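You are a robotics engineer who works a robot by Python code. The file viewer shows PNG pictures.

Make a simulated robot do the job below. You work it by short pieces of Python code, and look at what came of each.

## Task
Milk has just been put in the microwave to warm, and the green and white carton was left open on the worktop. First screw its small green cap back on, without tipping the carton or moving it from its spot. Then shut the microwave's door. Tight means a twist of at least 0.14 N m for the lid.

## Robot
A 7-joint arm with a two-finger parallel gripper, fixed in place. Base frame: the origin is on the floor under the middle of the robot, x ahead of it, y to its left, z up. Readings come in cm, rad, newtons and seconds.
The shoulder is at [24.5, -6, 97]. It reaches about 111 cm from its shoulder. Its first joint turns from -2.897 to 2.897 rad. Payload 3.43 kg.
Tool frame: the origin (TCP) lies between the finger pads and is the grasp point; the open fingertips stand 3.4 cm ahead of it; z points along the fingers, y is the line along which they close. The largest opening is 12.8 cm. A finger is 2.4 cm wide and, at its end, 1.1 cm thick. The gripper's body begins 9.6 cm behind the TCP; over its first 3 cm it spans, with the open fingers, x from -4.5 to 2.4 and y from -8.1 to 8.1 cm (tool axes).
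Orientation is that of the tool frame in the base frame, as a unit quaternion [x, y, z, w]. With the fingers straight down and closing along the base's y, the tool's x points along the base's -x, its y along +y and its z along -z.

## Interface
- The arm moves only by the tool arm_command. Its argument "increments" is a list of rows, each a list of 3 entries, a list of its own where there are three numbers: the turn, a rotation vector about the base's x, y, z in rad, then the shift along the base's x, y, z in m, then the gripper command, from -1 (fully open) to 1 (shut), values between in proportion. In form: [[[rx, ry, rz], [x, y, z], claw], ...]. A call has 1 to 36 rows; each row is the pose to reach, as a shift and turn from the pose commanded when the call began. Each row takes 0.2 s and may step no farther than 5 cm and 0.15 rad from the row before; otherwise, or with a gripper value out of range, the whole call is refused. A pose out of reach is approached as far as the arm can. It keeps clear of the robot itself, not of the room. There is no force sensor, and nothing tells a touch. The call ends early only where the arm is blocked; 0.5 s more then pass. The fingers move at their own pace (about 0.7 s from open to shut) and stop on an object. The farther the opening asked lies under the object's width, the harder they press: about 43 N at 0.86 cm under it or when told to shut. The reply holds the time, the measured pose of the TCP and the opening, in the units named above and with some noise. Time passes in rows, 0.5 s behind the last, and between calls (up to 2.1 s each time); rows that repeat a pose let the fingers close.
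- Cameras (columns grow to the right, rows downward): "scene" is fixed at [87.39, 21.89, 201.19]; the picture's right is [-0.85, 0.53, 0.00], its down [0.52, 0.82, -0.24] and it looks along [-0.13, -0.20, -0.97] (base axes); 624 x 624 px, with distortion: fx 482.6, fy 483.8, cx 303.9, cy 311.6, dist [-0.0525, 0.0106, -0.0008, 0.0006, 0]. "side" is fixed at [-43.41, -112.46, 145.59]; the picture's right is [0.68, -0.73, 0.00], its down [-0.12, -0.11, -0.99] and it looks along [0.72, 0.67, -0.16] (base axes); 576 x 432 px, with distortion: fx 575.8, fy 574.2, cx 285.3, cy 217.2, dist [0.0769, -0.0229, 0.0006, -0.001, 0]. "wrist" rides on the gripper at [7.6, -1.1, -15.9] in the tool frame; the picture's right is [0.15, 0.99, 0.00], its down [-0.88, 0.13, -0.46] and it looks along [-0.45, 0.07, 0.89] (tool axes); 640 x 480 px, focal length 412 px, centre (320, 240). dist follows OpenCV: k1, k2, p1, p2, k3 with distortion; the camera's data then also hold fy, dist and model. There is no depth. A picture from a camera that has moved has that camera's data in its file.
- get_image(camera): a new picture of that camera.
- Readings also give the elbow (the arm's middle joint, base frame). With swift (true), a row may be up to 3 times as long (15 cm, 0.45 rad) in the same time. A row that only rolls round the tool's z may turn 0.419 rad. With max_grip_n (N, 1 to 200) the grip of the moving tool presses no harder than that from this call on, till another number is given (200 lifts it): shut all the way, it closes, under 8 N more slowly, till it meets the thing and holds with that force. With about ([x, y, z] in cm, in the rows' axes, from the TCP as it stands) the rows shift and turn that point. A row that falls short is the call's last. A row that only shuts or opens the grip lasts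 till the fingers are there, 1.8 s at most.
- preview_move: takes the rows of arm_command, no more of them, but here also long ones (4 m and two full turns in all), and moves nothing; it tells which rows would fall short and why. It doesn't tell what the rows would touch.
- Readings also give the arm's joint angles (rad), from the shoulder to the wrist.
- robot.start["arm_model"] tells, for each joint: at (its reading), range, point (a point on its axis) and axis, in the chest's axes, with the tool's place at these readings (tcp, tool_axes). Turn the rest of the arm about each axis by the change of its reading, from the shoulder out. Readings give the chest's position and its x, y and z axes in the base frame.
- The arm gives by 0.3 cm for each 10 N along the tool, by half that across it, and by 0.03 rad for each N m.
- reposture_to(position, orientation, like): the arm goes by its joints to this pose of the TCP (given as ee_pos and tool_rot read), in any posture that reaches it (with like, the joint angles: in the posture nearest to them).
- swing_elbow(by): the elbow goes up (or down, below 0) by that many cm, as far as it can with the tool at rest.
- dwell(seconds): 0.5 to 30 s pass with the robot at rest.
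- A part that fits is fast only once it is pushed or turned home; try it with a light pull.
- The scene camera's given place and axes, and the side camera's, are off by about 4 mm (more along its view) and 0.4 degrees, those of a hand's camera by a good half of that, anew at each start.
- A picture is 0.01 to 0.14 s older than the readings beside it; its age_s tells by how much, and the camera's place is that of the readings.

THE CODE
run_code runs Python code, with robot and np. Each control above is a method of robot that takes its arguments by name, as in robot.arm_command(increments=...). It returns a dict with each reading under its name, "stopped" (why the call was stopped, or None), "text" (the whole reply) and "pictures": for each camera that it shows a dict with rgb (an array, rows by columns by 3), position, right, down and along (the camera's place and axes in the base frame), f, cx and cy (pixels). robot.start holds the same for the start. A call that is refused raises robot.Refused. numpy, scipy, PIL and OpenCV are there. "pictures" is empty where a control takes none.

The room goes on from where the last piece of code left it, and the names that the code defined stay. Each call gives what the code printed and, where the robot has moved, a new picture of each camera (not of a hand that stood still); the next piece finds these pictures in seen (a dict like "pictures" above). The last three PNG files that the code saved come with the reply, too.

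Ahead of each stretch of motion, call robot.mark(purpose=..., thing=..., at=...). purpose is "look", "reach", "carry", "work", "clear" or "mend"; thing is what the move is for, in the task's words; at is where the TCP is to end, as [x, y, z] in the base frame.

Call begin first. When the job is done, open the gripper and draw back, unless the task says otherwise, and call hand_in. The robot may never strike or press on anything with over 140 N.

Request:
begin()

```text
The code runs in /workdir/runs/start0.
t: 0.0
ee_pos: [44.39, 22.52, 130.61]
tool_rot: [0.0, 1.0, 0.0, 0.0]
opening: 12.8
joint angles: [-0.784, -0.194, 0.195, 1.517, 0.11, 1.808, 0.871]
elbow: [20.49, -8.65, 142.34]
chest position: [25.88, 0.03, 96.69]
chest axes: [[0.9999, -0.0003, -0.0136], [0.0003, 1.0, 0.0], [0.0136, 0.0, 0.9999]]
at 0 s; pictures: scene, wrist, side
```

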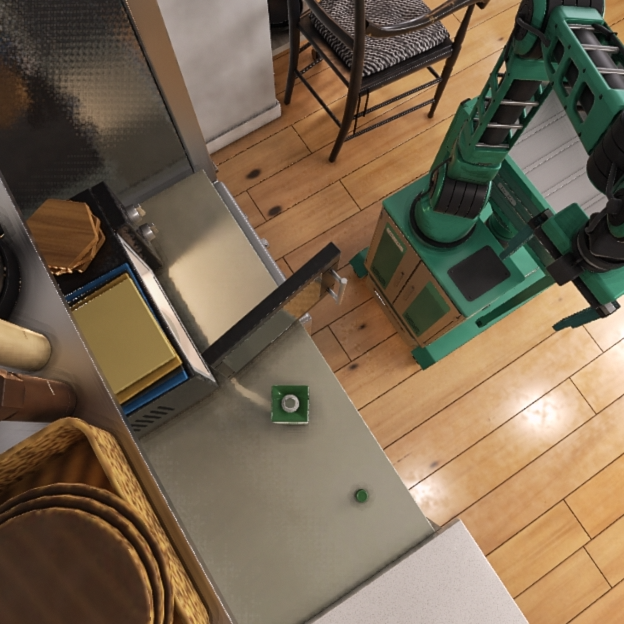

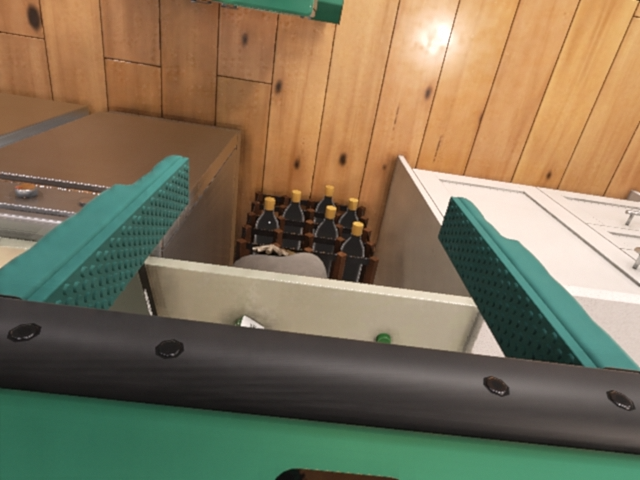

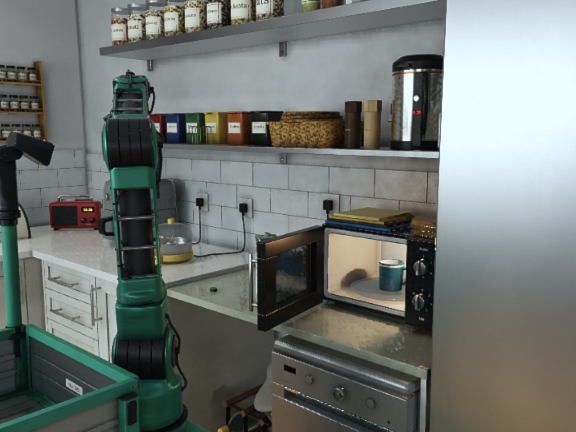

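```python
from PIL import Image
import json
S=robot.start
print(S.keys())
for k,v in S['pictures'].items():
    print(k,{a:b for a,b in v.items() if a!='rgb'})
print(S['arm_model'])
print(S['text'])
def crop(p,box,s,name):
    im=Image.fromarray(np.asarray(p['rgb']).astype(np.uint8)).crop(box)
    im=im.resize((int(im.width*s),int(im.height*s)),Image.BICUBIC); im.save(name)
P=S['pictures']
crop(P['scene'],(190,220,410,540),4,'a.png')
crop(P['side'],(160,190,450,360),4,'b.png')
crop(P['scene'],(255,370,325,440),12,'c.png')
```

```text
dict_keys(['stopped', 'text', 't', 'ee_pos', 'tool_rot', 'opening', 'joint angles', 'elbow', 'chest position', 'chest axes', 'pictures', 'arm_model'])
scene {'position': array([ 87.39,  21.89, 201.19]), 'right': array([-0.8459,  0.5333,  0.    ]), 'down': array([ 0.5178,  0.8212, -0.2398]), 'along': array([-0.1279, -0.2028, -0.9708]), 'f': 482.6, 'cx': 303.9, 'cy': 311.6, 'fy': 483.8, 'dist': array([-0.0525,  0.0106, -0.0008,  0.0006,  0.    ]), 'model': 'radial', 'age_s': 0.074}
wrist {'position': array([ 36.73,  21.43, 146.47]), 'right': array([-0.146 ,  0.9893, -0.0021]), 'down': array([0.8803, 0.1308, 0.456 ]), 'along': array([ 0.4515,  0.0646, -0.8899]), 'f': 412.1, 'cx': 320.0, 'cy': 240.0, 'age_s': 0.097}
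side {'position': array([ -43.41, -112.46,  145.59]), 'right': array([ 0.6791, -0.734 ,  0.    ]), 'down': array([-0.1154, -0.1067, -0.9876]), 'along': array([ 0.7249,  0.6707, -0.1572]), 'f': 575.8, 'cx': 285.3, 'cy': 217.2, 'fy': 574.2, 'dist': array([ 0.0769, -0.0229,  0.0006, -0.001 ,  0.    ]), 'model': 'radial', 'age_s': 0.083}
{'at': [-0.784, -0.19356, 0.19513, 1.51652, 0.10943, 1.80903, 0.87005], 'range': [[-2.86234, 2.86234], [-1.46608, 2.05949], [-2.56563, 2.56563], [0.03491, 2.56563], [-1.46608, 1.46608], [-2.00713, 2.00713], [-3.00197, 3.00197]], 'point': [[-1.12, -6.0, -14.65], [-1.33, -6.0, 0.35], [-3.37, -7.86, 13.74], [-5.9, -8.81, 45.8], [10.31, 16.15, 57.72], [15.66, 22.56, 59.9], [15.86, 22.55, 52.9]], 'axis': [[0.0136, 0.0, -0.9999], [-0.706, 0.7081, -0.0096], [-0.1496, -0.1359, 0.9794], [-0.8268, 0.5603, -0.0486], [0.1788, 0.1799, -0.9673], [-0.7637, 0.6453, -0.0211], [0.0274, -0.0003, -0.9996]], 'slides': [False, False, False, False, False, False, False], 'tcp': [16.35, 22.55, 34.81], 'tool_axes': [[-0.9996, 0.0006, -0.0274], [0.0006, 1.0, -0.0003], [0.0274, -0.0003, -0.9996]]}
t: 0.0
ee_pos: [44.39, 22.52, 130.61]
tool_rot: [0.0, 1.0, 0.0, 0.0]
opening: 12.8
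joint angles: [-0.784, -0.194, 0.195, 1.517, 0.11, 1.808, 0.871]
elbow: [20.49, -8.65, 142.34]
chest position: [25.88, 0.03, 96.69]
chest axes: [[0.9999, -0.0003, -0.0136], [0.0003, 1.0, 0.0], [0.0136, 0.0, 0.9999]]
at 0 s; pictures: a.png, b.png, c.png
```

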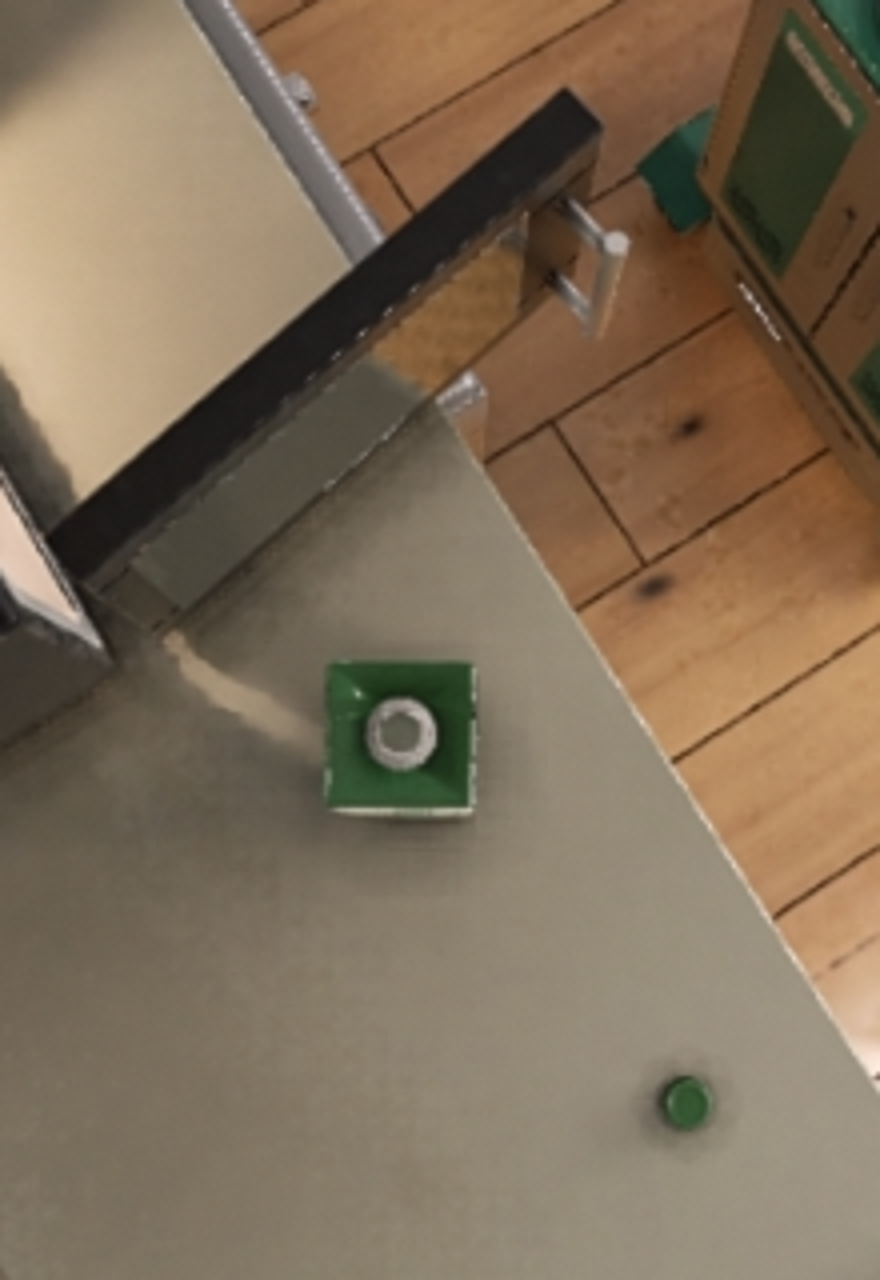

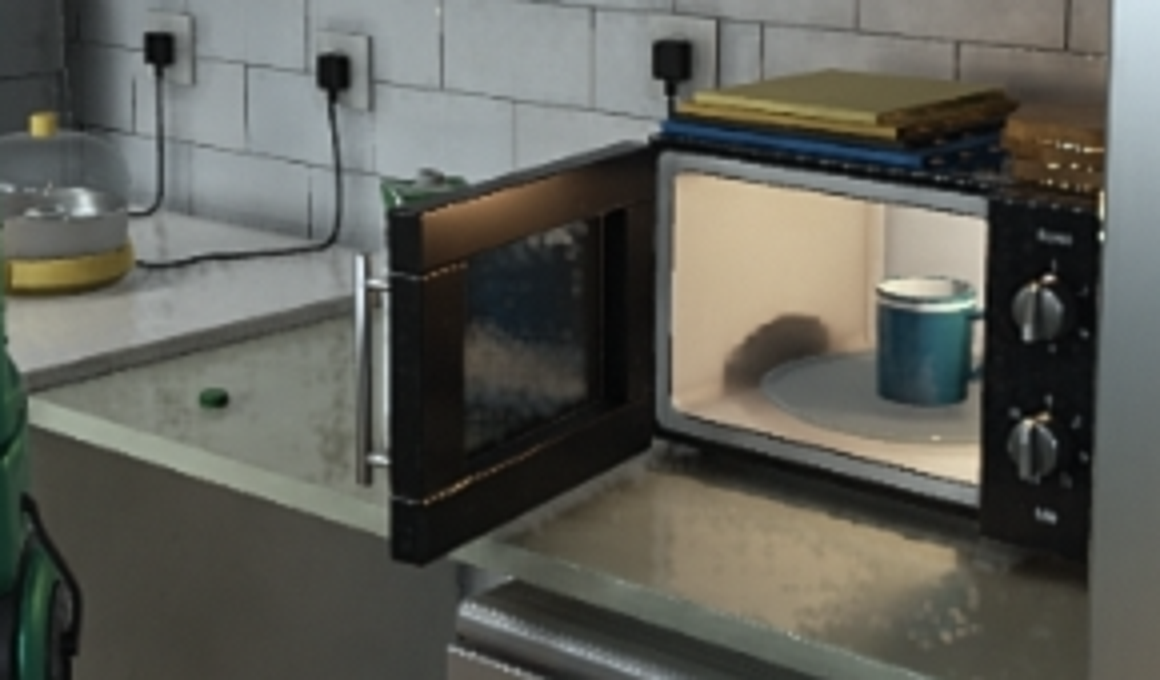

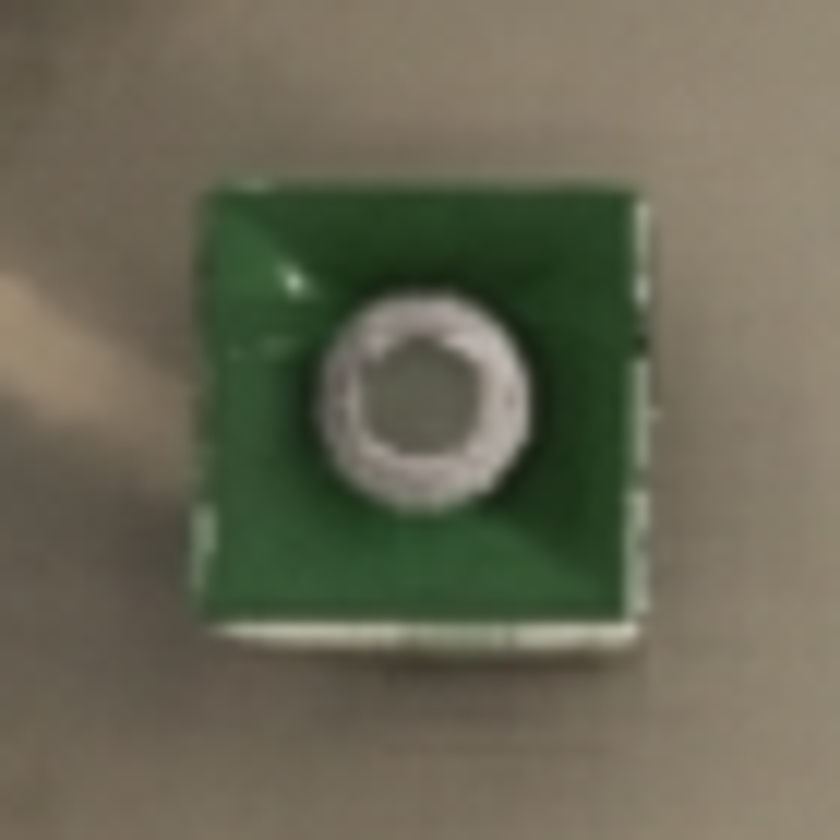

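```python
import cv2
from scipy.spatial.transform import Rotation as R
def Kof(p):
    return np.array([[p['f'],0,p['cx']],[0,p.get('fy',p['f']),p['cy']],[0,0,1.]])
def Rm(p): 
    M=np.array([p['right'],p['down'],p['along']]); u,s,vt=np.linalg.svd(M); return u@vt
def ray(p,uv):
    x=cv2.undistortPoints(np.array([[uv]],float),Kof(p),np.array(p.get('dist',np.zeros(5)),float))[0,0]
    d=Rm(p).T@np.array([x[0],x[1],1]); return np.array(p['position']),d/np.linalg.norm(d)
def proj(p,X):
    X=np.atleast_2d(np.array(X,float)); c=(X-p['position'])@Rm(p).T
    return cv2.projectPoints(c,np.zeros(3),np.zeros(3),Kof(p),np.array(p.get('dist',np.zeros(5)),float))[0][:,0]
def atz(p,uv,z):
    o,d=ray(p,uv); return o+d*(z-o[2])/d[2]
def tri(*obs):
    A=np.zeros((3,3));b=np.zeros(3)
    for p,uv in obs:
        o,d=ray(p,uv);M=np.eye(3)-np.outer(d,d);A+=M;b+=M@o
    X=np.linalg.solve(A,b)
    return X.round(2),[(proj(p,X)[0]-uv).round(2) for p,uv in obs]
sc,sd,wr=P['scene'],P['side'],P['wrist']
# average several pictures
def avg(cam,n=8):
    ps=[robot.get_image(camera=cam)['pictures'][cam] for i in range(n)]
    p=dict(ps[-1]); p['rgb']=np.mean([q['rgb'] for q in ps],0); return p
sc0=avg('scene');sd0=avg('side');wr0=avg('wrist')
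crop(sd0,(245,222,295,252),18,'a.png')
crop(sd0,(198,275,228,305),20,'b.png')
crop(sc0,(346,480,376,510),20,'c.png')
a=lambda x,y:(190+x/4-.5,220+y/4-.5)
b=lambda x,y:(160+x/4-.5,190+y/4-.5)
print('cap',tri((sc,a(686,1103)),(sd,b(214,395))))
print('neck',tri((sc,a(401,733)),(sd,b(432,172))))
print('handle top',tri((sc,a(616,243)),(sd,b(361,256))))
print('door top inner',tri((sc,a(567,88)),(sd,b(420,213))))
print('door top outer',tri((sc,a(603,128)),(sd,b(388,210))))
print('door hinge inner',tri((sc,a(47,537)),(sd,b(655,143))))
```

```text
cap (array([84.19, 40.43, 88.68]), [array([-0.14, -0.03]), array([-0.09, -0.01])])
neck (array([ 87.01,  16.2 , 111.42]), [array([-0.62, -0.14]), array([-0.36,  0.02])])
handle top (array([ 65.39,   1.7 , 110.24]), [array([0.13, 0.02]), array([0.09, 0.  ])])
door top inner (array([ 64.19,  -5.19, 114.45]), [array([-0.38, -0.08]), array([-0.28,  0.01])])
door top outer (array([ 63.8 ,  -2.57, 114.35]), [array([-0.22, -0.04]), array([-0.16,  0.  ])])
door hinge inner (array([ 96.03,   0.4 , 114.5 ]), [array([-0.62, -0.2 ]), array([-0.36,  0.09])])
at 0 s; pictures: a.png, b.png, c.png
```

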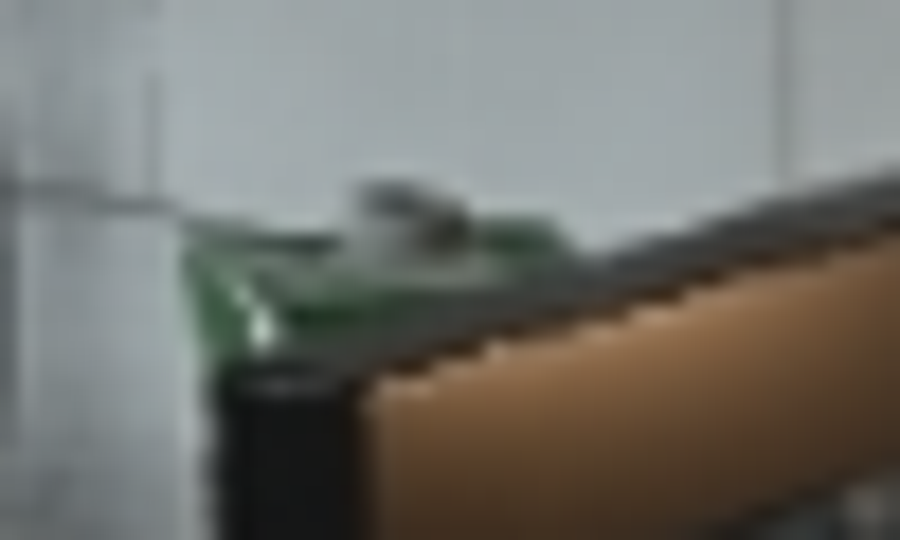

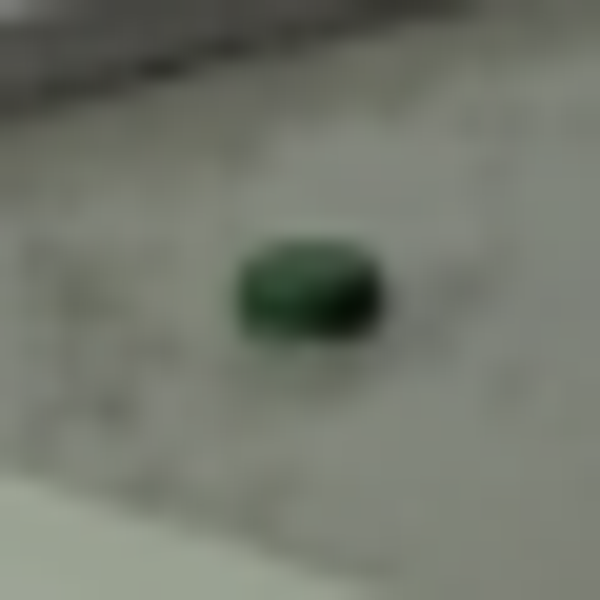

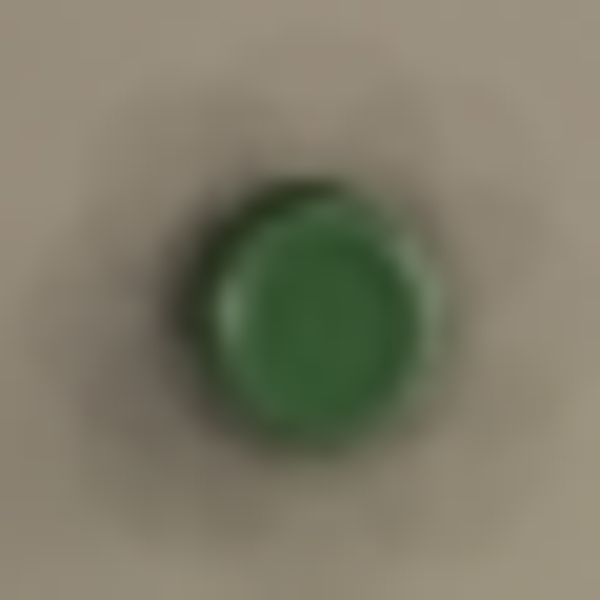

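```python
crop(sc0,(0,150,312,462),3.5,'a.png')
crop(sd0,(140,90,460,350),3.6,'b.png')
crop(wr0,(0,0,640,480),1.7,'c.png')
AM=S['arm_model']
CH=np.array(S['chest position']);CA=np.array(S['chest axes']).T
def fk(q,full=False):
    Rr=np.eye(3);t=np.zeros(3);pts=[]
    for i in range(7):
        a=np.array(AM['axis'][i]);a=a/np.linalg.norm(a);p=np.array(AM['point'][i])
        pts.append(CA@(Rr@p+t)+CH)
        Ri=R.from_rotvec(a*(q[i]-AM['at'][i])).as_matrix()
        t=t+Rr@(p-Ri@p);Rr=Rr@Ri
    pos=CA@(Rr@np.array(AM['tcp'])+t)+CH
    ax=CA@Rr@np.array(AM['tool_axes']).T
    return (pos,ax,np.array(pts)) if full else (pos,ax)
print(fk(S['joint angles'],True))
```

```text
(array([ 42.7175355 ,  22.57540903, 131.27071903]), array([[-9.99861397e-01,  2.53290287e-03,  1.43901303e-02],
       [ 2.54842731e-03,  9.99996930e-01,  4.94070506e-04],
       [-1.43886372e-02,  5.18339893e-04, -9.99864319e-01]]), array([[ 24.559072  ,  -5.969664  ,  82.056697  ],
       [ 24.553093  ,  -5.969601  ,  97.058053  ],
       [ 22.69066172,  -7.8331558 , 110.47330003],
       [ 20.58708971,  -8.79266532, 142.56357163],
       [ 36.96840871,  16.16089237, 154.26061583],
       [ 42.35408124,  22.56547447, 156.36738477],
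       [ 42.46296716,  22.56102726, 149.36542167]]))
at 0 s; pictures: a.png, b.png, c.png
```

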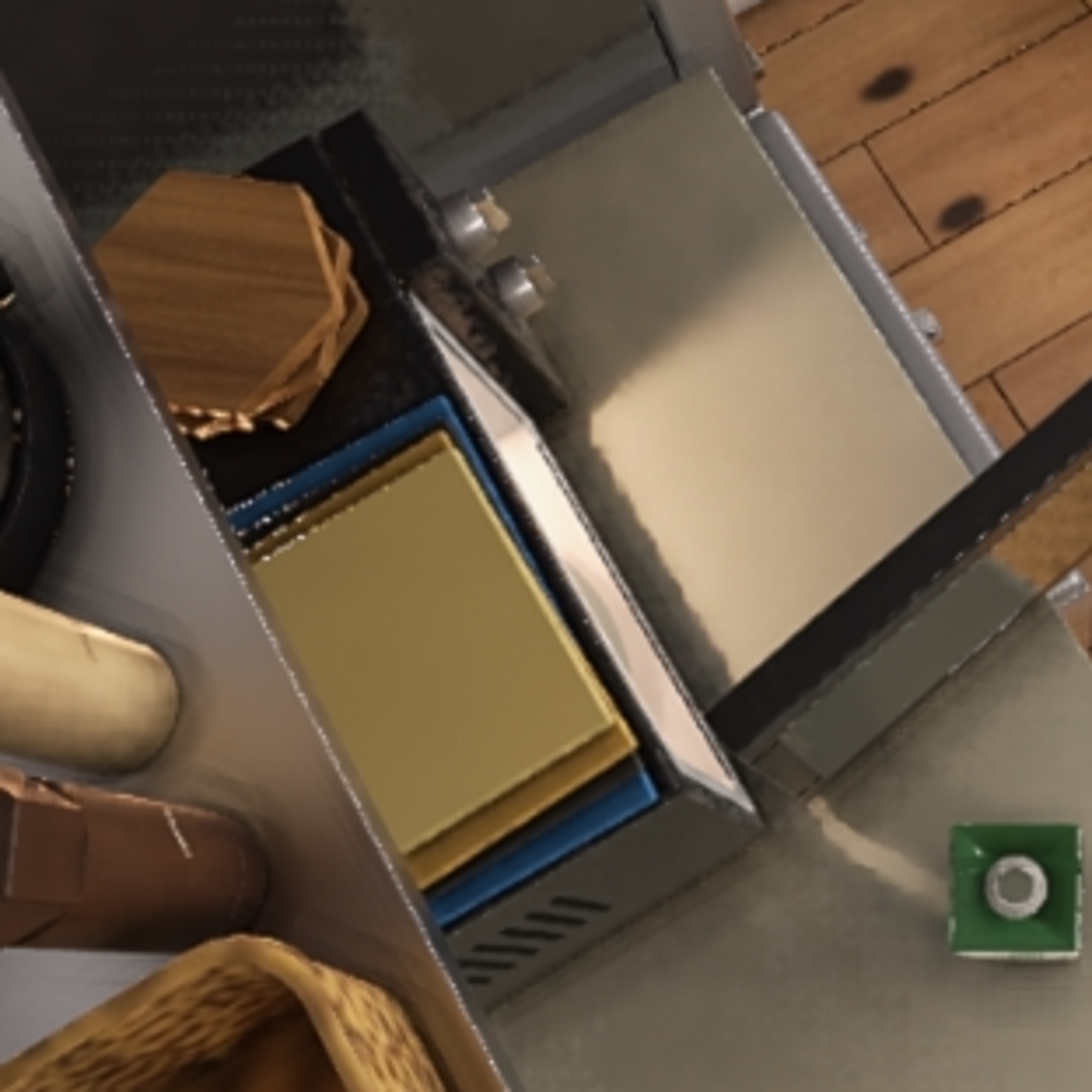

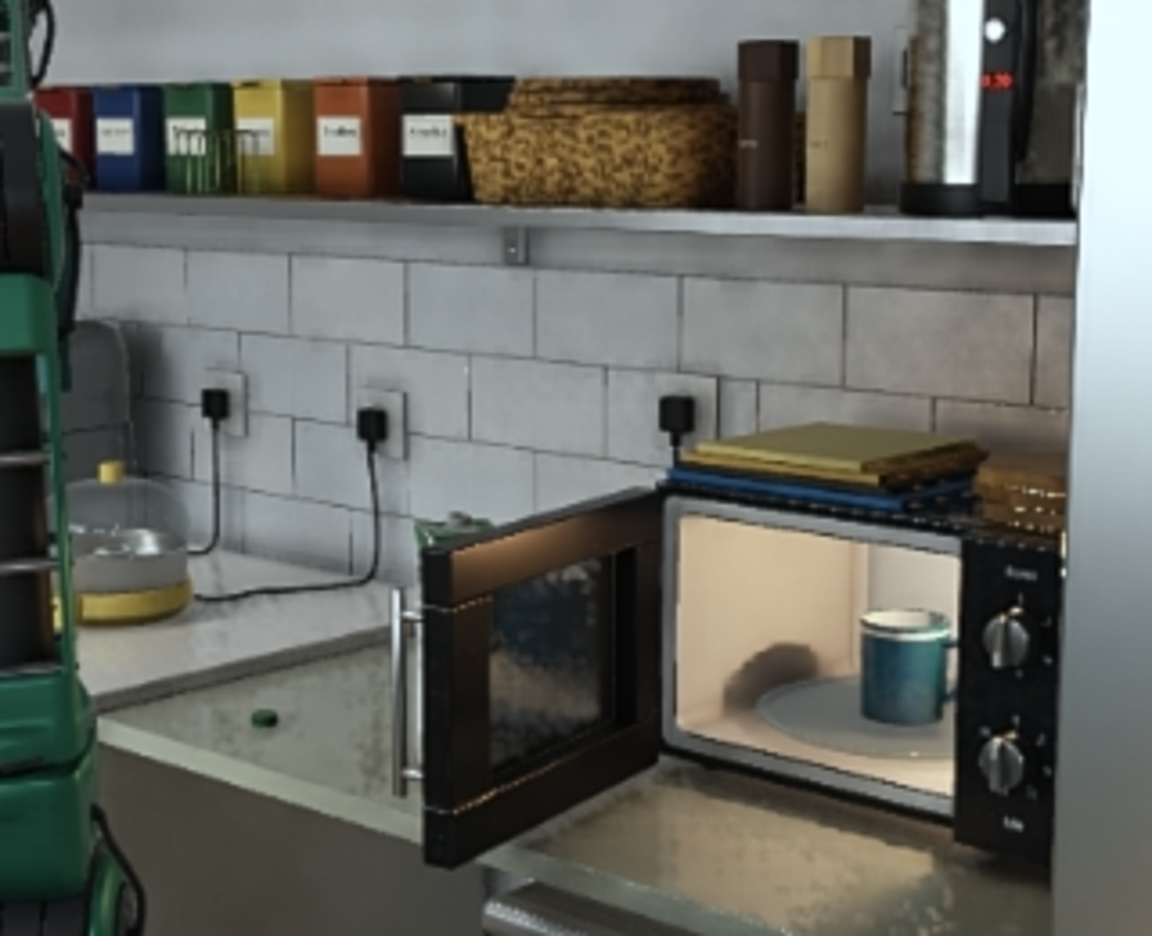

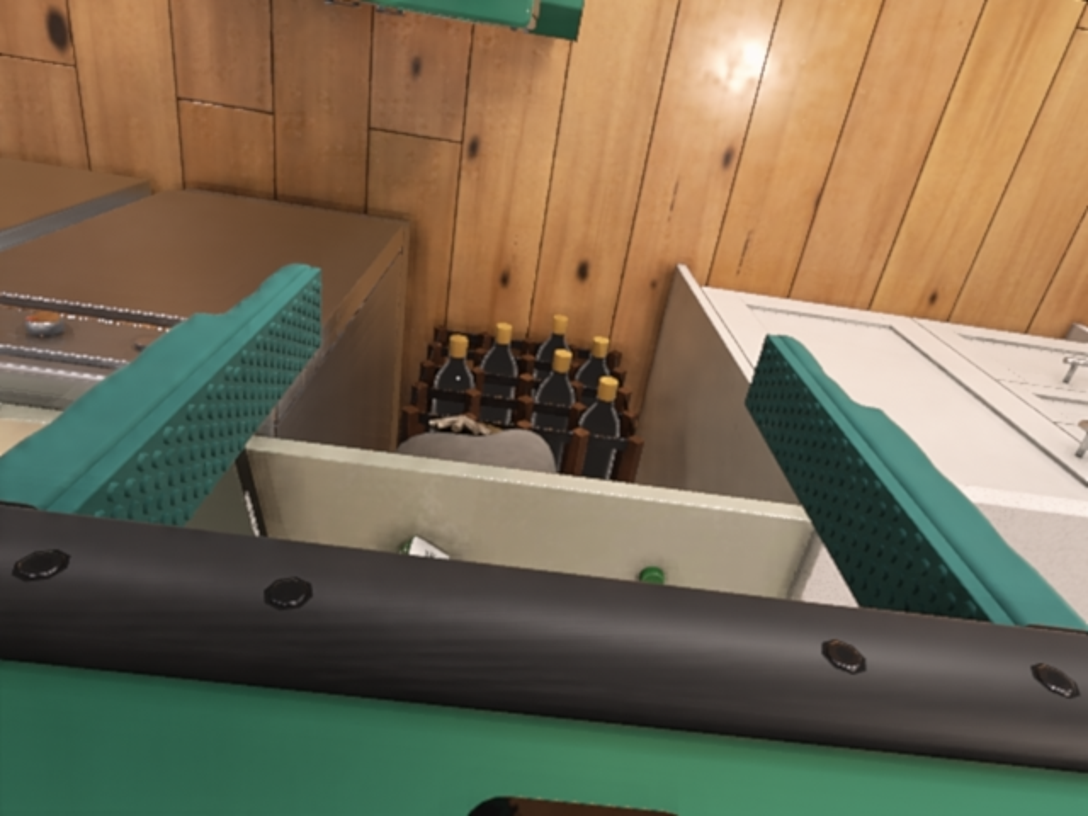

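```python
from PIL import ImageDraw
def overlay(p,box,s,name,pts=(),lines=()):
    im=Image.fromarray(np.clip(np.asarray(p['rgb']),0,255).astype(np.uint8)).crop(box)
    im=im.resize((int(im.width*s),int(im.height*s)),Image.BICUBIC); d=ImageDraw.Draw(im)
    T=lambda X:[((u+.5-box[0])*s,(v+.5-box[1])*s) for u,v in proj(p,X)]
    if len(pts):
        for x,y in T(pts): d.line([x-5,y,x+5,y],fill='red');d.line([x,y-5,x,y+5],fill='red')
    for L in lines: d.line(T(L),fill='yellow')
    im.save(name)
tcp=np.array(S['ee_pos']);Rt=R.from_quat(S['tool_rot']).as_matrix()
tips=[tcp+Rt@np.array([x,y,3.4]) for x in(-1.2,1.2) for y in(-6.4,6.4)]
overlay(sc0,(480,190,624,350),6,'a.png',tips)
overlay(wr0,(100,120,540,300),2.5,'b.png',tips)
def plane(p,u1,u2):
    o,d1=ray(p,u1);o,d2=ray(p,u2);n=np.cross(d1,d2);return o,n/np.linalg.norm(n)
def online(p,u,pl):
    o,d=ray(p,u);return o+d*((pl[0]-o)@pl[1])/(d@pl[1])
A=lambda x,y:(x/3.5-.5,150+y/3.5-.5); B=lambda x,y:(140+x/3.6-.5,90+y/3.6-.5)
pl=plane(sc0,A(0,90),A(505,1090))
print('shelf',online(sd0,B(400,203),pl),online(sd0,B(1070,223),pl))
pl=plane(sc0,a(437,400),a(875,1080))
print('worktop',online(sd0,B(100,718),pl),online(sd0,B(420,820),pl))
pl=plane(sc0,A(712,68),A(975,475))
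print('worktop',online(sd0,B(520,850),pl),online(sd0,B(780,932),pl))
for n,u in dict(panel_front_L=A(445,245),panel_front_R=A(360,112),body_front=A(405,290),body_corner=A(680,770)).items(): print(n,atz(sc0,u,114.5))
```

```text
shelf [106.75232435  44.08898955 138.13003854] [106.20536651 -32.27034195 138.29331644]
worktop [74.54101519 53.95239625 87.8709793 ] [74.53883857  8.75160794 87.75815572]
worktop [74.27343455 -3.04774168 88.04484143] [ 74.35016644 -28.64518005  88.10994225]
panel_front_L [ 95.48082546 -30.43363915 114.5       ]
panel_front_R [ 95.92103226 -40.52686293 114.5       ]
body_front [ 98.61196377 -29.22586746 114.5       ]
body_corner [ 98.5029625    2.26445367 114.5       ]
at 0 s; pictures: a.png, b.png
```

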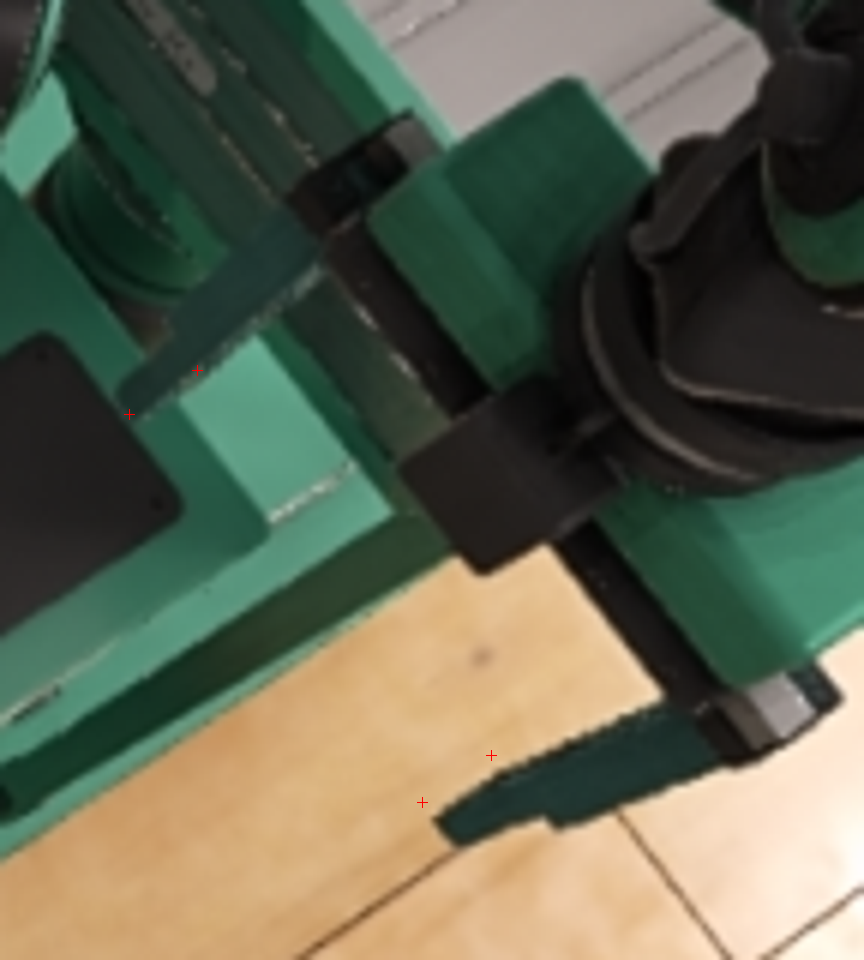

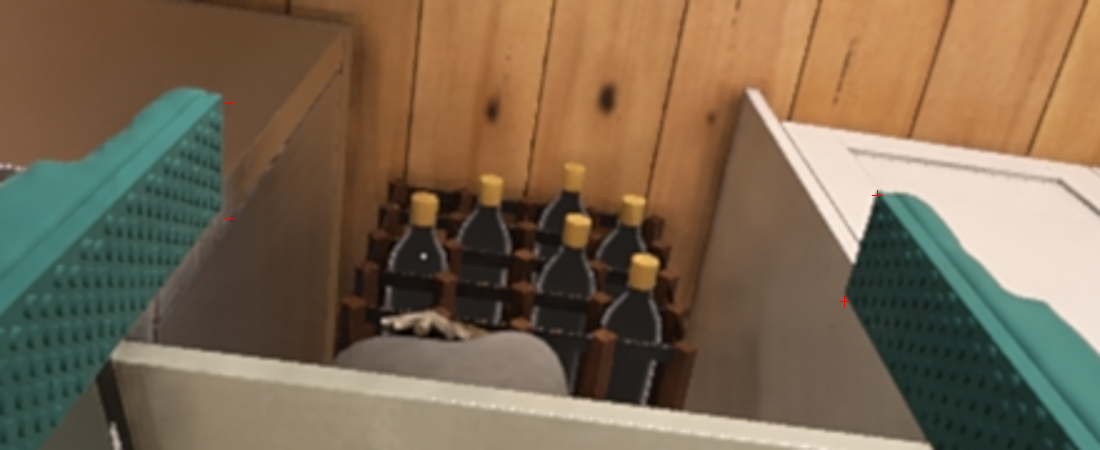

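```python
from scipy.spatial.transform import Slerp
R0=R.from_quat([0,1,0,0])
def Ryaw(deg): return R.from_euler('z',deg,degrees=True)*R0
cmd_p=np.array(S['ee_pos'],float); cmd_R=R0
def rows_for(poses,p0=None,Rr0=None):
    p0=cmd_p if p0 is None else p0; Rr0=cmd_R if Rr0 is None else Rr0
    return [[(Rq*Rr0.inv()).as_rotvec().round(5).tolist(),((np.array(p)-p0)/100).round(5).tolist(),float(g)] for p,Rq,g in poses]
def G(w): return float(np.clip(1-2*w/12.8,-1,1))
poses=[((84.2,40.2,110),Ryaw(90),G(6)),((84.2,40.2,91.2),Ryaw(90),G(6))]
r=robot.preview_move(increments=rows_for(poses));print(r.keys());print(r['text'])
for y in (150,170,180,190,200,210):
    poses2=poses+[((84.2,38,120),Ryaw(120),1),((87,16,118),Ryaw(y),1)]
    r=robot.preview_move(increments=rows_for(poses2));print(y,r['text'])
```

```text
dict_keys(['stopped', 'text', 'every row is in reach', 'pictures'])
every row is in reach
150 would fall short: row 3 (row 3: the arm is stretched; short by 3.7 cm and 0.07 rad; another posture of the arm reaches the last pose)
170 would fall short: row 3 (row 3: the arm is stretched; short by 3.7 cm and 0.07 rad; another posture of the arm reaches the last pose)
180 would fall short: row 3, 4 (row 3: the arm is stretched; short by 3.7 cm and 0.07 rad; another posture of the arm reaches the last pose)
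190 would fall short: row 3, 4 (row 3: the arm is stretched; short by 3.7 cm and 0.07 rad; another posture of the arm reaches the last pose)
200 would fall short: row 3, 4 (row 3: the arm is stretched; short by 3.7 cm and 0.07 rad; another posture of the arm reaches the last pose)
210 would fall short: row 3, 4 (row 3: the arm is stretched; short by 3.7 cm and 0.07 rad; another posture of the arm reaches the last pose)
at 0 s; pictures: scene, wrist, side
```

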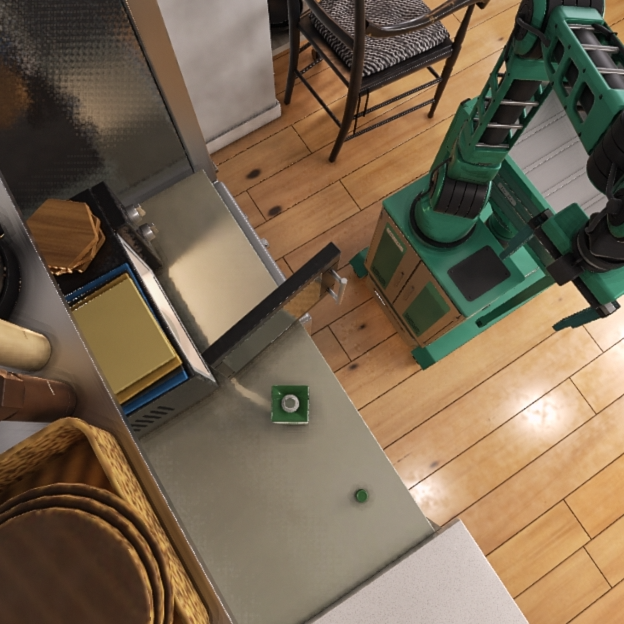

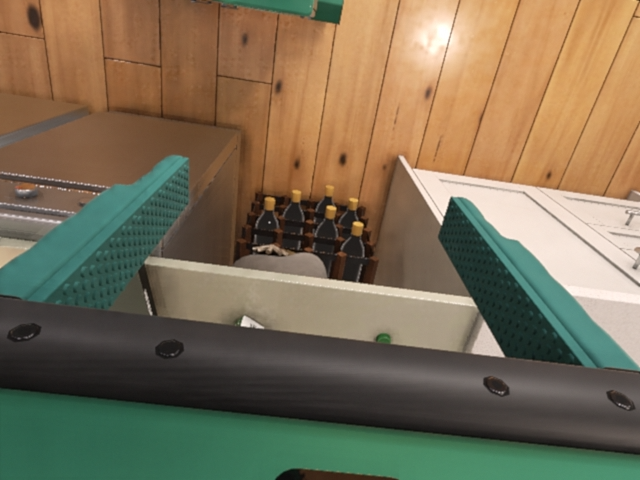

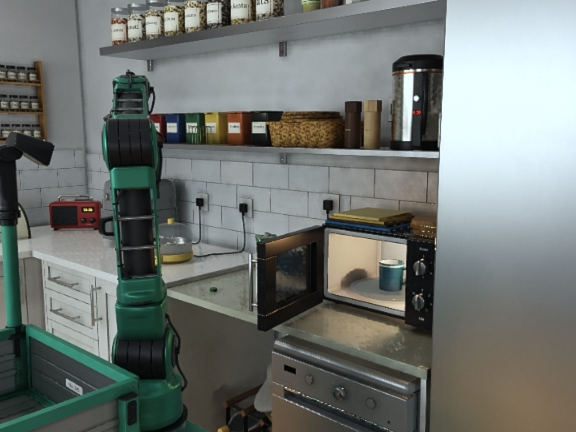

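```python
from scipy.optimize import least_squares
lo=np.array(AM['range'])[:,0];hi=np.array(AM['range'])[:,1]
def ik(p,Rq,q0):
    def f(q):
        pos,ax=fk(q); return np.r_[(pos-p),30*(R.from_matrix(ax)*Rq.inv()).as_rotvec(),0.3*(q-q0)]
    s=least_squares(f,q0); return s.x,np.linalg.norm(s.fun[:6])
def interp(keys,step=4.0,rstep=0.14):
    out=[]
    for (p1,r1,g1),(p2,r2,g2) in zip(keys[:-1],keys[1:]):
        n=int(np.ceil(max(np.linalg.norm(np.array(p2)-p1)/step,(r2*r1.inv()).magnitude()/rstep,1)))
        sl=Slerp([0,1],R.concatenate([r1,r2]))
        for i in range(1,n+1): out.append((np.array(p1)+(np.array(p2)-p1)*i/n,sl(i/n),g1+(g2-g1)*i/n))
    return out
keys=[(cmd_p,R0,-1),((82,38,108),Ryaw(70),0),((84.2,40.2,91.2),Ryaw(90),0),((84,37,103),Ryaw(100),0),((84,28,116),Ryaw(130),0),((87,16,118),Ryaw(170),0),((87,16,114),Ryaw(170),0)]
q=np.array(S['joint angles'])
for p,Rq,g in interp(keys):
    q,e=ik(p,Rq,q); print(p.round(1),q.round(2),round(e,2),fk(q,True)[2][3].round(0))
for y in (160,170,180):
    keys[-1]=((87,16,114),Ryaw(y),0);keys[-2]=((87,16,118),Ryaw(y),0)
    print(y,robot.preview_move(increments=rows_for(keys[1:]))['text'])
```

```text
[ 47.5  23.8 128.7] [-0.79 -0.12  0.12  1.52  0.08  1.74  0.73] 0.0 [ 23.  -7. 143.]
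[ 50.7  25.1 126.8] [-0.79 -0.07  0.08  1.52  0.05  1.7   0.62] 0.0 [ 25.  -5. 143.]
[ 53.8  26.4 125. ] [-0.78 -0.01  0.06  1.5   0.01  1.65  0.52] 0.0 [ 27.  -3. 143.]
[ 56.9  27.7 123.1] [-0.75  0.05  0.04  1.48 -0.05  1.61  0.44] 0.0 [ 29.  -1. 142.]
[ 60.1  29.  121.2] [-0.75  0.12  0.01  1.44 -0.12  1.58  0.37] 0.0 [ 31.   1. 142.]
[ 63.2  30.3 119.3] [-0.74  0.19 -0.02  1.4  -0.18  1.55  0.29] 0.0 [ 34.   2. 141.]
[ 66.3  31.6 117.4] [-0.72  0.26 -0.04  1.35 -0.23  1.53  0.21] 0.0 [ 36.   4. 140.]
[ 69.5  32.8 115.5] [-0.7   0.34 -0.05  1.29 -0.29  1.52  0.13] 0.0 [ 39.   6. 139.]
[ 72.6  34.1 113.7] [-0.68  0.42 -0.05  1.21 -0.34  1.51  0.06] 0.0 [ 42.   8. 137.]
[ 75.7  35.4 111.8] [-0.66  0.51 -0.04  1.12 -0.38  1.51 -0.02] 0.0 [ 45.  10. 135.]
[ 78.9  36.7 109.9] [-0.63  0.6  -0.03  1.01 -0.42  1.53 -0.1 ] 0.0 [ 48.  11. 132.]
[ 82.  38. 108.] [-0.6   0.7  -0.    0.87 -0.44  1.57 -0.18] 0.0 [ 51.  13. 129.]
[ 82.4  38.4 104.6] [-0.62  0.72 -0.06  0.92 -0.49  1.49 -0.22] 0.0 [ 52.  13. 129.]
[ 82.9  38.9 101.3] [-0.65  0.75 -0.11  0.96 -0.53  1.42 -0.27] 0.0 [ 52.  14. 128.]
[83.3 39.3 97.9] [-0.67  0.78 -0.17  0.99 -0.57  1.35 -0.32] 0.0 [ 52.  15. 127.]
[83.8 39.8 94.6] [-0.7   0.81 -0.22  1.01 -0.6   1.28 -0.38] 0.0 [ 53.  16. 126.]
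[84.2 40.2 91.2] [-0.72  0.85 -0.27  1.02 -0.62  1.22 -0.44] 0.0 [ 53.  17. 124.]
[84.2 39.4 94.2] [-0.69  0.82 -0.24  1.   -0.65  1.28 -0.46] 0.0 [ 53.  16. 125.]
[84.1 38.6 97.1] [-0.66  0.8  -0.2   0.97 -0.67  1.33 -0.48] 0.0 [ 53.  15. 126.]
[ 84.   37.8 100. ] [-0.63  0.78 -0.15  0.94 -0.68  1.4  -0.51] 0.0 [ 53.  14. 127.]
[ 84.  37. 103.] [-0.59  0.76 -0.09  0.89 -0.69  1.47 -0.54] 0.0 [ 53.  13. 127.]
[ 84.   34.8 106.2] [-0.53  0.73 -0.03  0.86 -0.74  1.54 -0.63] 0.0 [ 53.  11. 128.]
[ 84.   32.5 109.5] [-0.47  0.71  0.05  0.83 -0.77  1.62 -0.73] 0.0 [ 54.   9. 129.]
[ 84.   30.2 112.8] [-0.4   0.7   0.15  0.78 -0.78  1.71 -0.85] 0.0 [ 54.   7. 129.]
[ 84.  28. 116.] [-0.34  0.69  0.26  0.72 -0.76  1.81 -0.98] 0.0 [ 55.   6. 130.]
[ 84.6  25.6 116.4] [-0.28  0.69  0.3   0.72 -0.82  1.83 -1.09] 0.0 [ 55.   4. 130.]
[ 85.2  23.2 116.8] [-0.22  0.69  0.35  0.72 -0.87  1.86 -1.2 ] 0.0 [ 56.   3. 130.]
[ 85.8  20.8 117.2] [-0.17  0.7   0.4   0.71 -0.92  1.9  -1.31] 0.0 [ 56.   1. 129.]
[ 86.4  18.4 117.6] [-0.11  0.71  0.46  0.7  -0.95  1.93 -1.44] 0.0 [ 57.  -0. 129.]
[ 87.  16. 118.] [-0.06  0.72  0.52  0.68 -0.98  1.98 -1.57] 0.0 [ 57.  -2. 129.]
[ 87.  16. 114.] [-0.07  0.72  0.42  0.78 -1.16  1.87 -1.43] 0.0 [ 57.  -2. 129.]
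160 every row is in reach
170 every row is in reach
180 every row is in reach
at 0 s; pictures: scene, wrist, side
```

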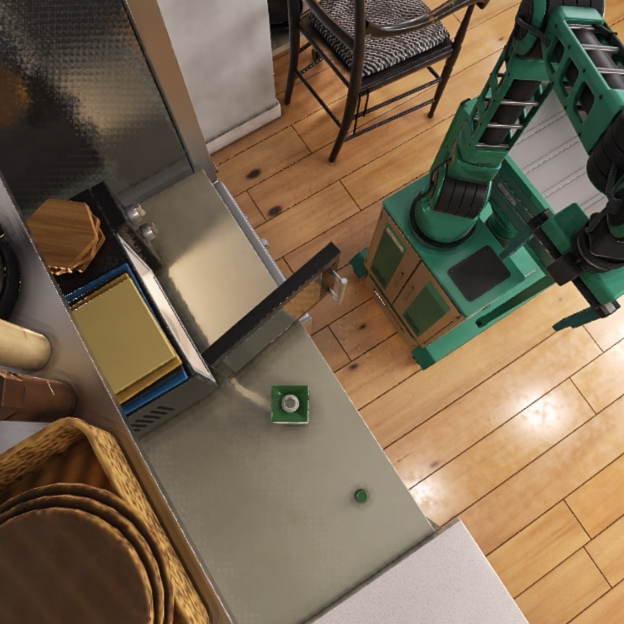

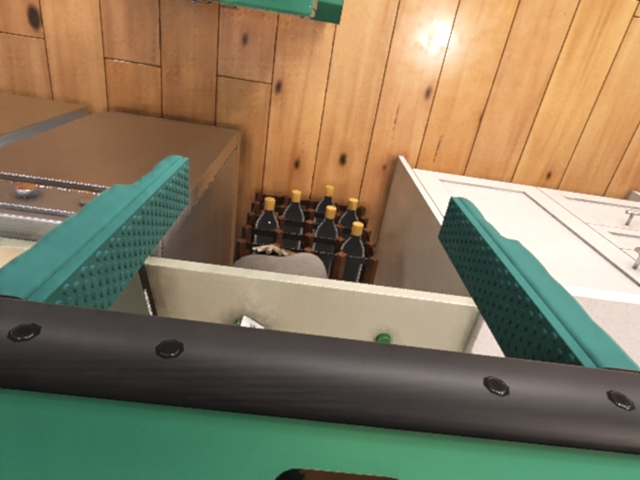

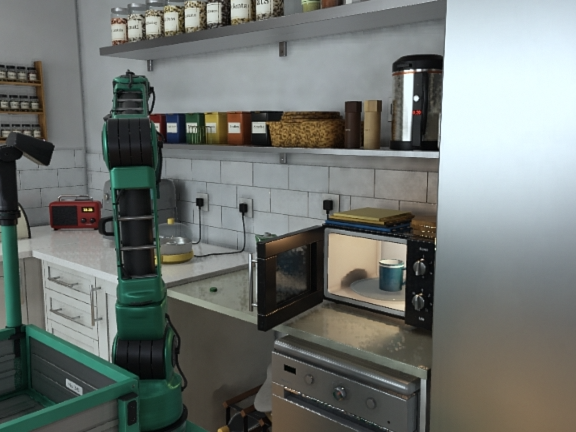

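```python
from scipy.interpolate import CubicSpline,PchipInterpolator
cmd_g=-1.0; cmd_yaw=0.0
LOG=[]
def smooth(keys,step=4.3,rstep=0.135,nmin=3,ramp=0.25):
    # keys: (pos, Rotation, g); spline through keys, eased
    ps=np.array([k[0] for k in keys],float); Rs=R.concatenate([k[1] for k in keys]); gs=np.array([k[2] for k in keys],float)
    d=[max(np.linalg.norm(ps[i+1]-ps[i])/step,(Rs[i+1]*Rs[i].inv()).magnitude()/rstep,0.3) for i in range(len(keys)-1)]
    s=np.r_[0,np.cumsum(d)]
    cs=PchipInterpolator(s,ps); sl=Slerp(s,Rs)
    n=max(nmin,int(np.ceil(s[-1])))
    while True:
        t=(np.arange(n)+.5)/n; v=np.minimum(1,np.minimum(t,1-t)/ramp+0.15); u=np.clip(np.cumsum(v)/v.sum()*s[-1],0,s[-1])
        out=[(cs(x),sl(x),float(np.interp(x,s,gs))) for x in u]
        al=[keys[0]]+out
        if all(np.linalg.norm(np.array(b[0])-a[0])<4.85 and (b[1]*a[1].inv()).magnitude()<0.146 for a,b in zip(al[:-1],al[1:])): return out
        n+=1
def run(poses,**kw):
    global cmd_p,cmd_R,cmd_g,last
    r=robot.arm_command(increments=rows_for(poses),**kw); last=r
    cmd_p=np.array(poses[-1][0],float);cmd_R=poses[-1][1];cmd_g=poses[-1][2]
    print(r['text']); print('cmd',cmd_p.round(2),'err',(np.array(r['ee_pos'])-cmd_p).round(2),(R.from_quat(r['tool_rot'])*cmd_R.inv()).as_rotvec().round(4))
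    LOG.append(r); return r
def here(): return (cmd_p.copy(),cmd_R,cmd_g)
def snap(cam,n=6):
    rs=[robot.get_image(camera=cam) for i in range(n)]
    ps=[r['pictures'][cam] for r in rs]
    p=dict(ps[-1]); p['rgb']=np.mean([q['rgb'] for q in ps],0)
    for k in('position','right','down','along'): p[k]=np.mean([q[k] for q in ps],0)
    if 'ee_pos' in rs[0]:
        p['ee']=np.mean([r['ee_pos'] for r in rs],0); p['R']=R.from_quat([r['tool_rot'] for r in rs]).mean()
    return p
path=smooth([here(),((72,35,116),Ryaw(65),G(6)),((83.5,39.5,101),Ryaw(100),G(5.5))])
print(len(path),robot.preview_move(increments=rows_for(path))['text'])
robot.mark(purpose='reach',thing='small green cap',at=[84.2,40.2,91.4])
r=run(path)
w1=snap('wrist');s1=snap('scene');d1=snap('side')
print({k:v for k,v in w1.items() if k!='rgb'})
```

```text
15 every row is in reach
t: 4.2
ee_pos: [83.46, 39.52, 101.14]
tool_rot: [0.765, -0.644, 0.001, 0.0]
opening: 5.48
joint angles: [-0.663, 0.752, -0.145, 0.922, -0.689, 1.429, -0.501]
elbow: [51.87, 14.65, 127.69]
joints allow a turn about the tool's z of: [5.411, -3.142]
chest position: [25.88, 0.04, 96.69]
chest axes: [[0.9999, -0.0002, -0.0137], [0.0002, 1.0, 0.0], [0.0137, 0.0, 0.9999]]
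cmd [ 83.5  39.5 101. ] err [-0.04  0.02  0.14] [-0.0013 -0.0015 -0.0032]
{'position': array([ 85.81,  32.3 , 116.86]), 'right': array([-9.491e-01, -3.151e-01, -7.000e-04]), 'down': array([-0.2807,  0.8448,  0.4556]), 'along': array([-0.143 ,  0.4326, -0.8901]), 'f': 412.1, 'cx': 320.0, 'cy': 240.0, 'age_s': 0.092}
at 4 s; pictures: scene, wrist, side
```

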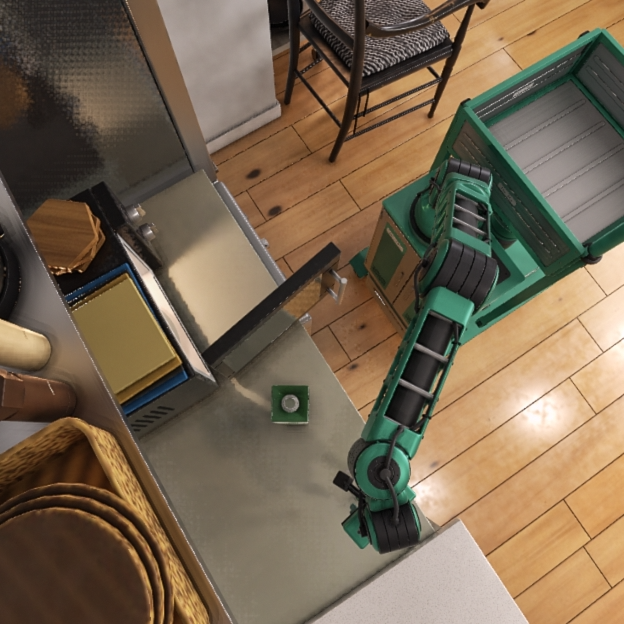

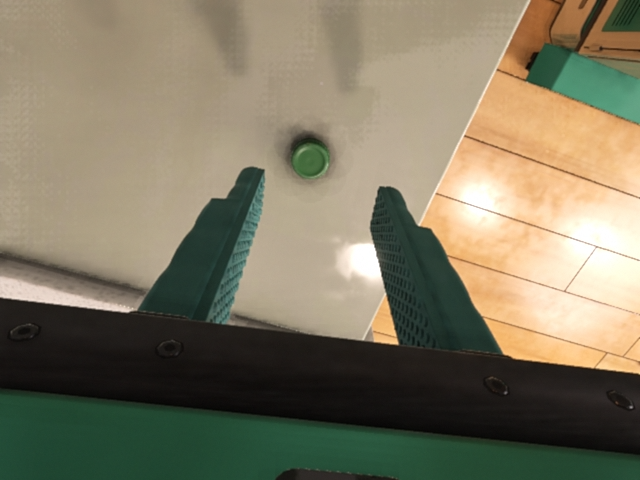

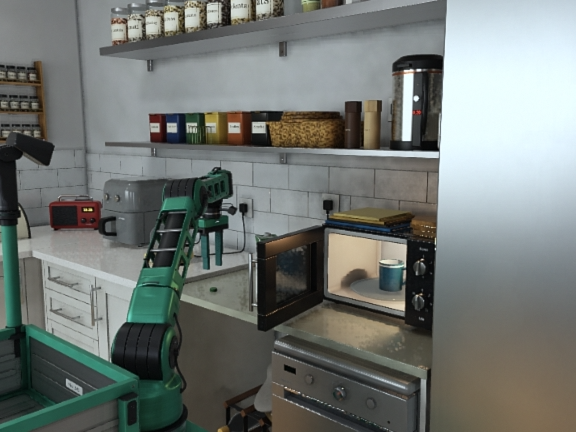

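```python
def tips(r,w=None):
    t=np.array(r['ee_pos']);Rt=R.from_quat(r['tool_rot']).as_matrix();w=r['opening'] if w is None else w
    return [t+Rt@np.array([x,y,3.4]) for x in(-1.2,1.2) for y in(-w/2,w/2)]
overlay(w1,(280,125,340,185),15,'a.png')
overlay(d1,(190,250,235,300),18,'b.png',tips(r))
overlay(wr0,(370,325,400,355),20,'c.png')
```

```text
at 4 s; pictures: a.png, b.png, c.png
```

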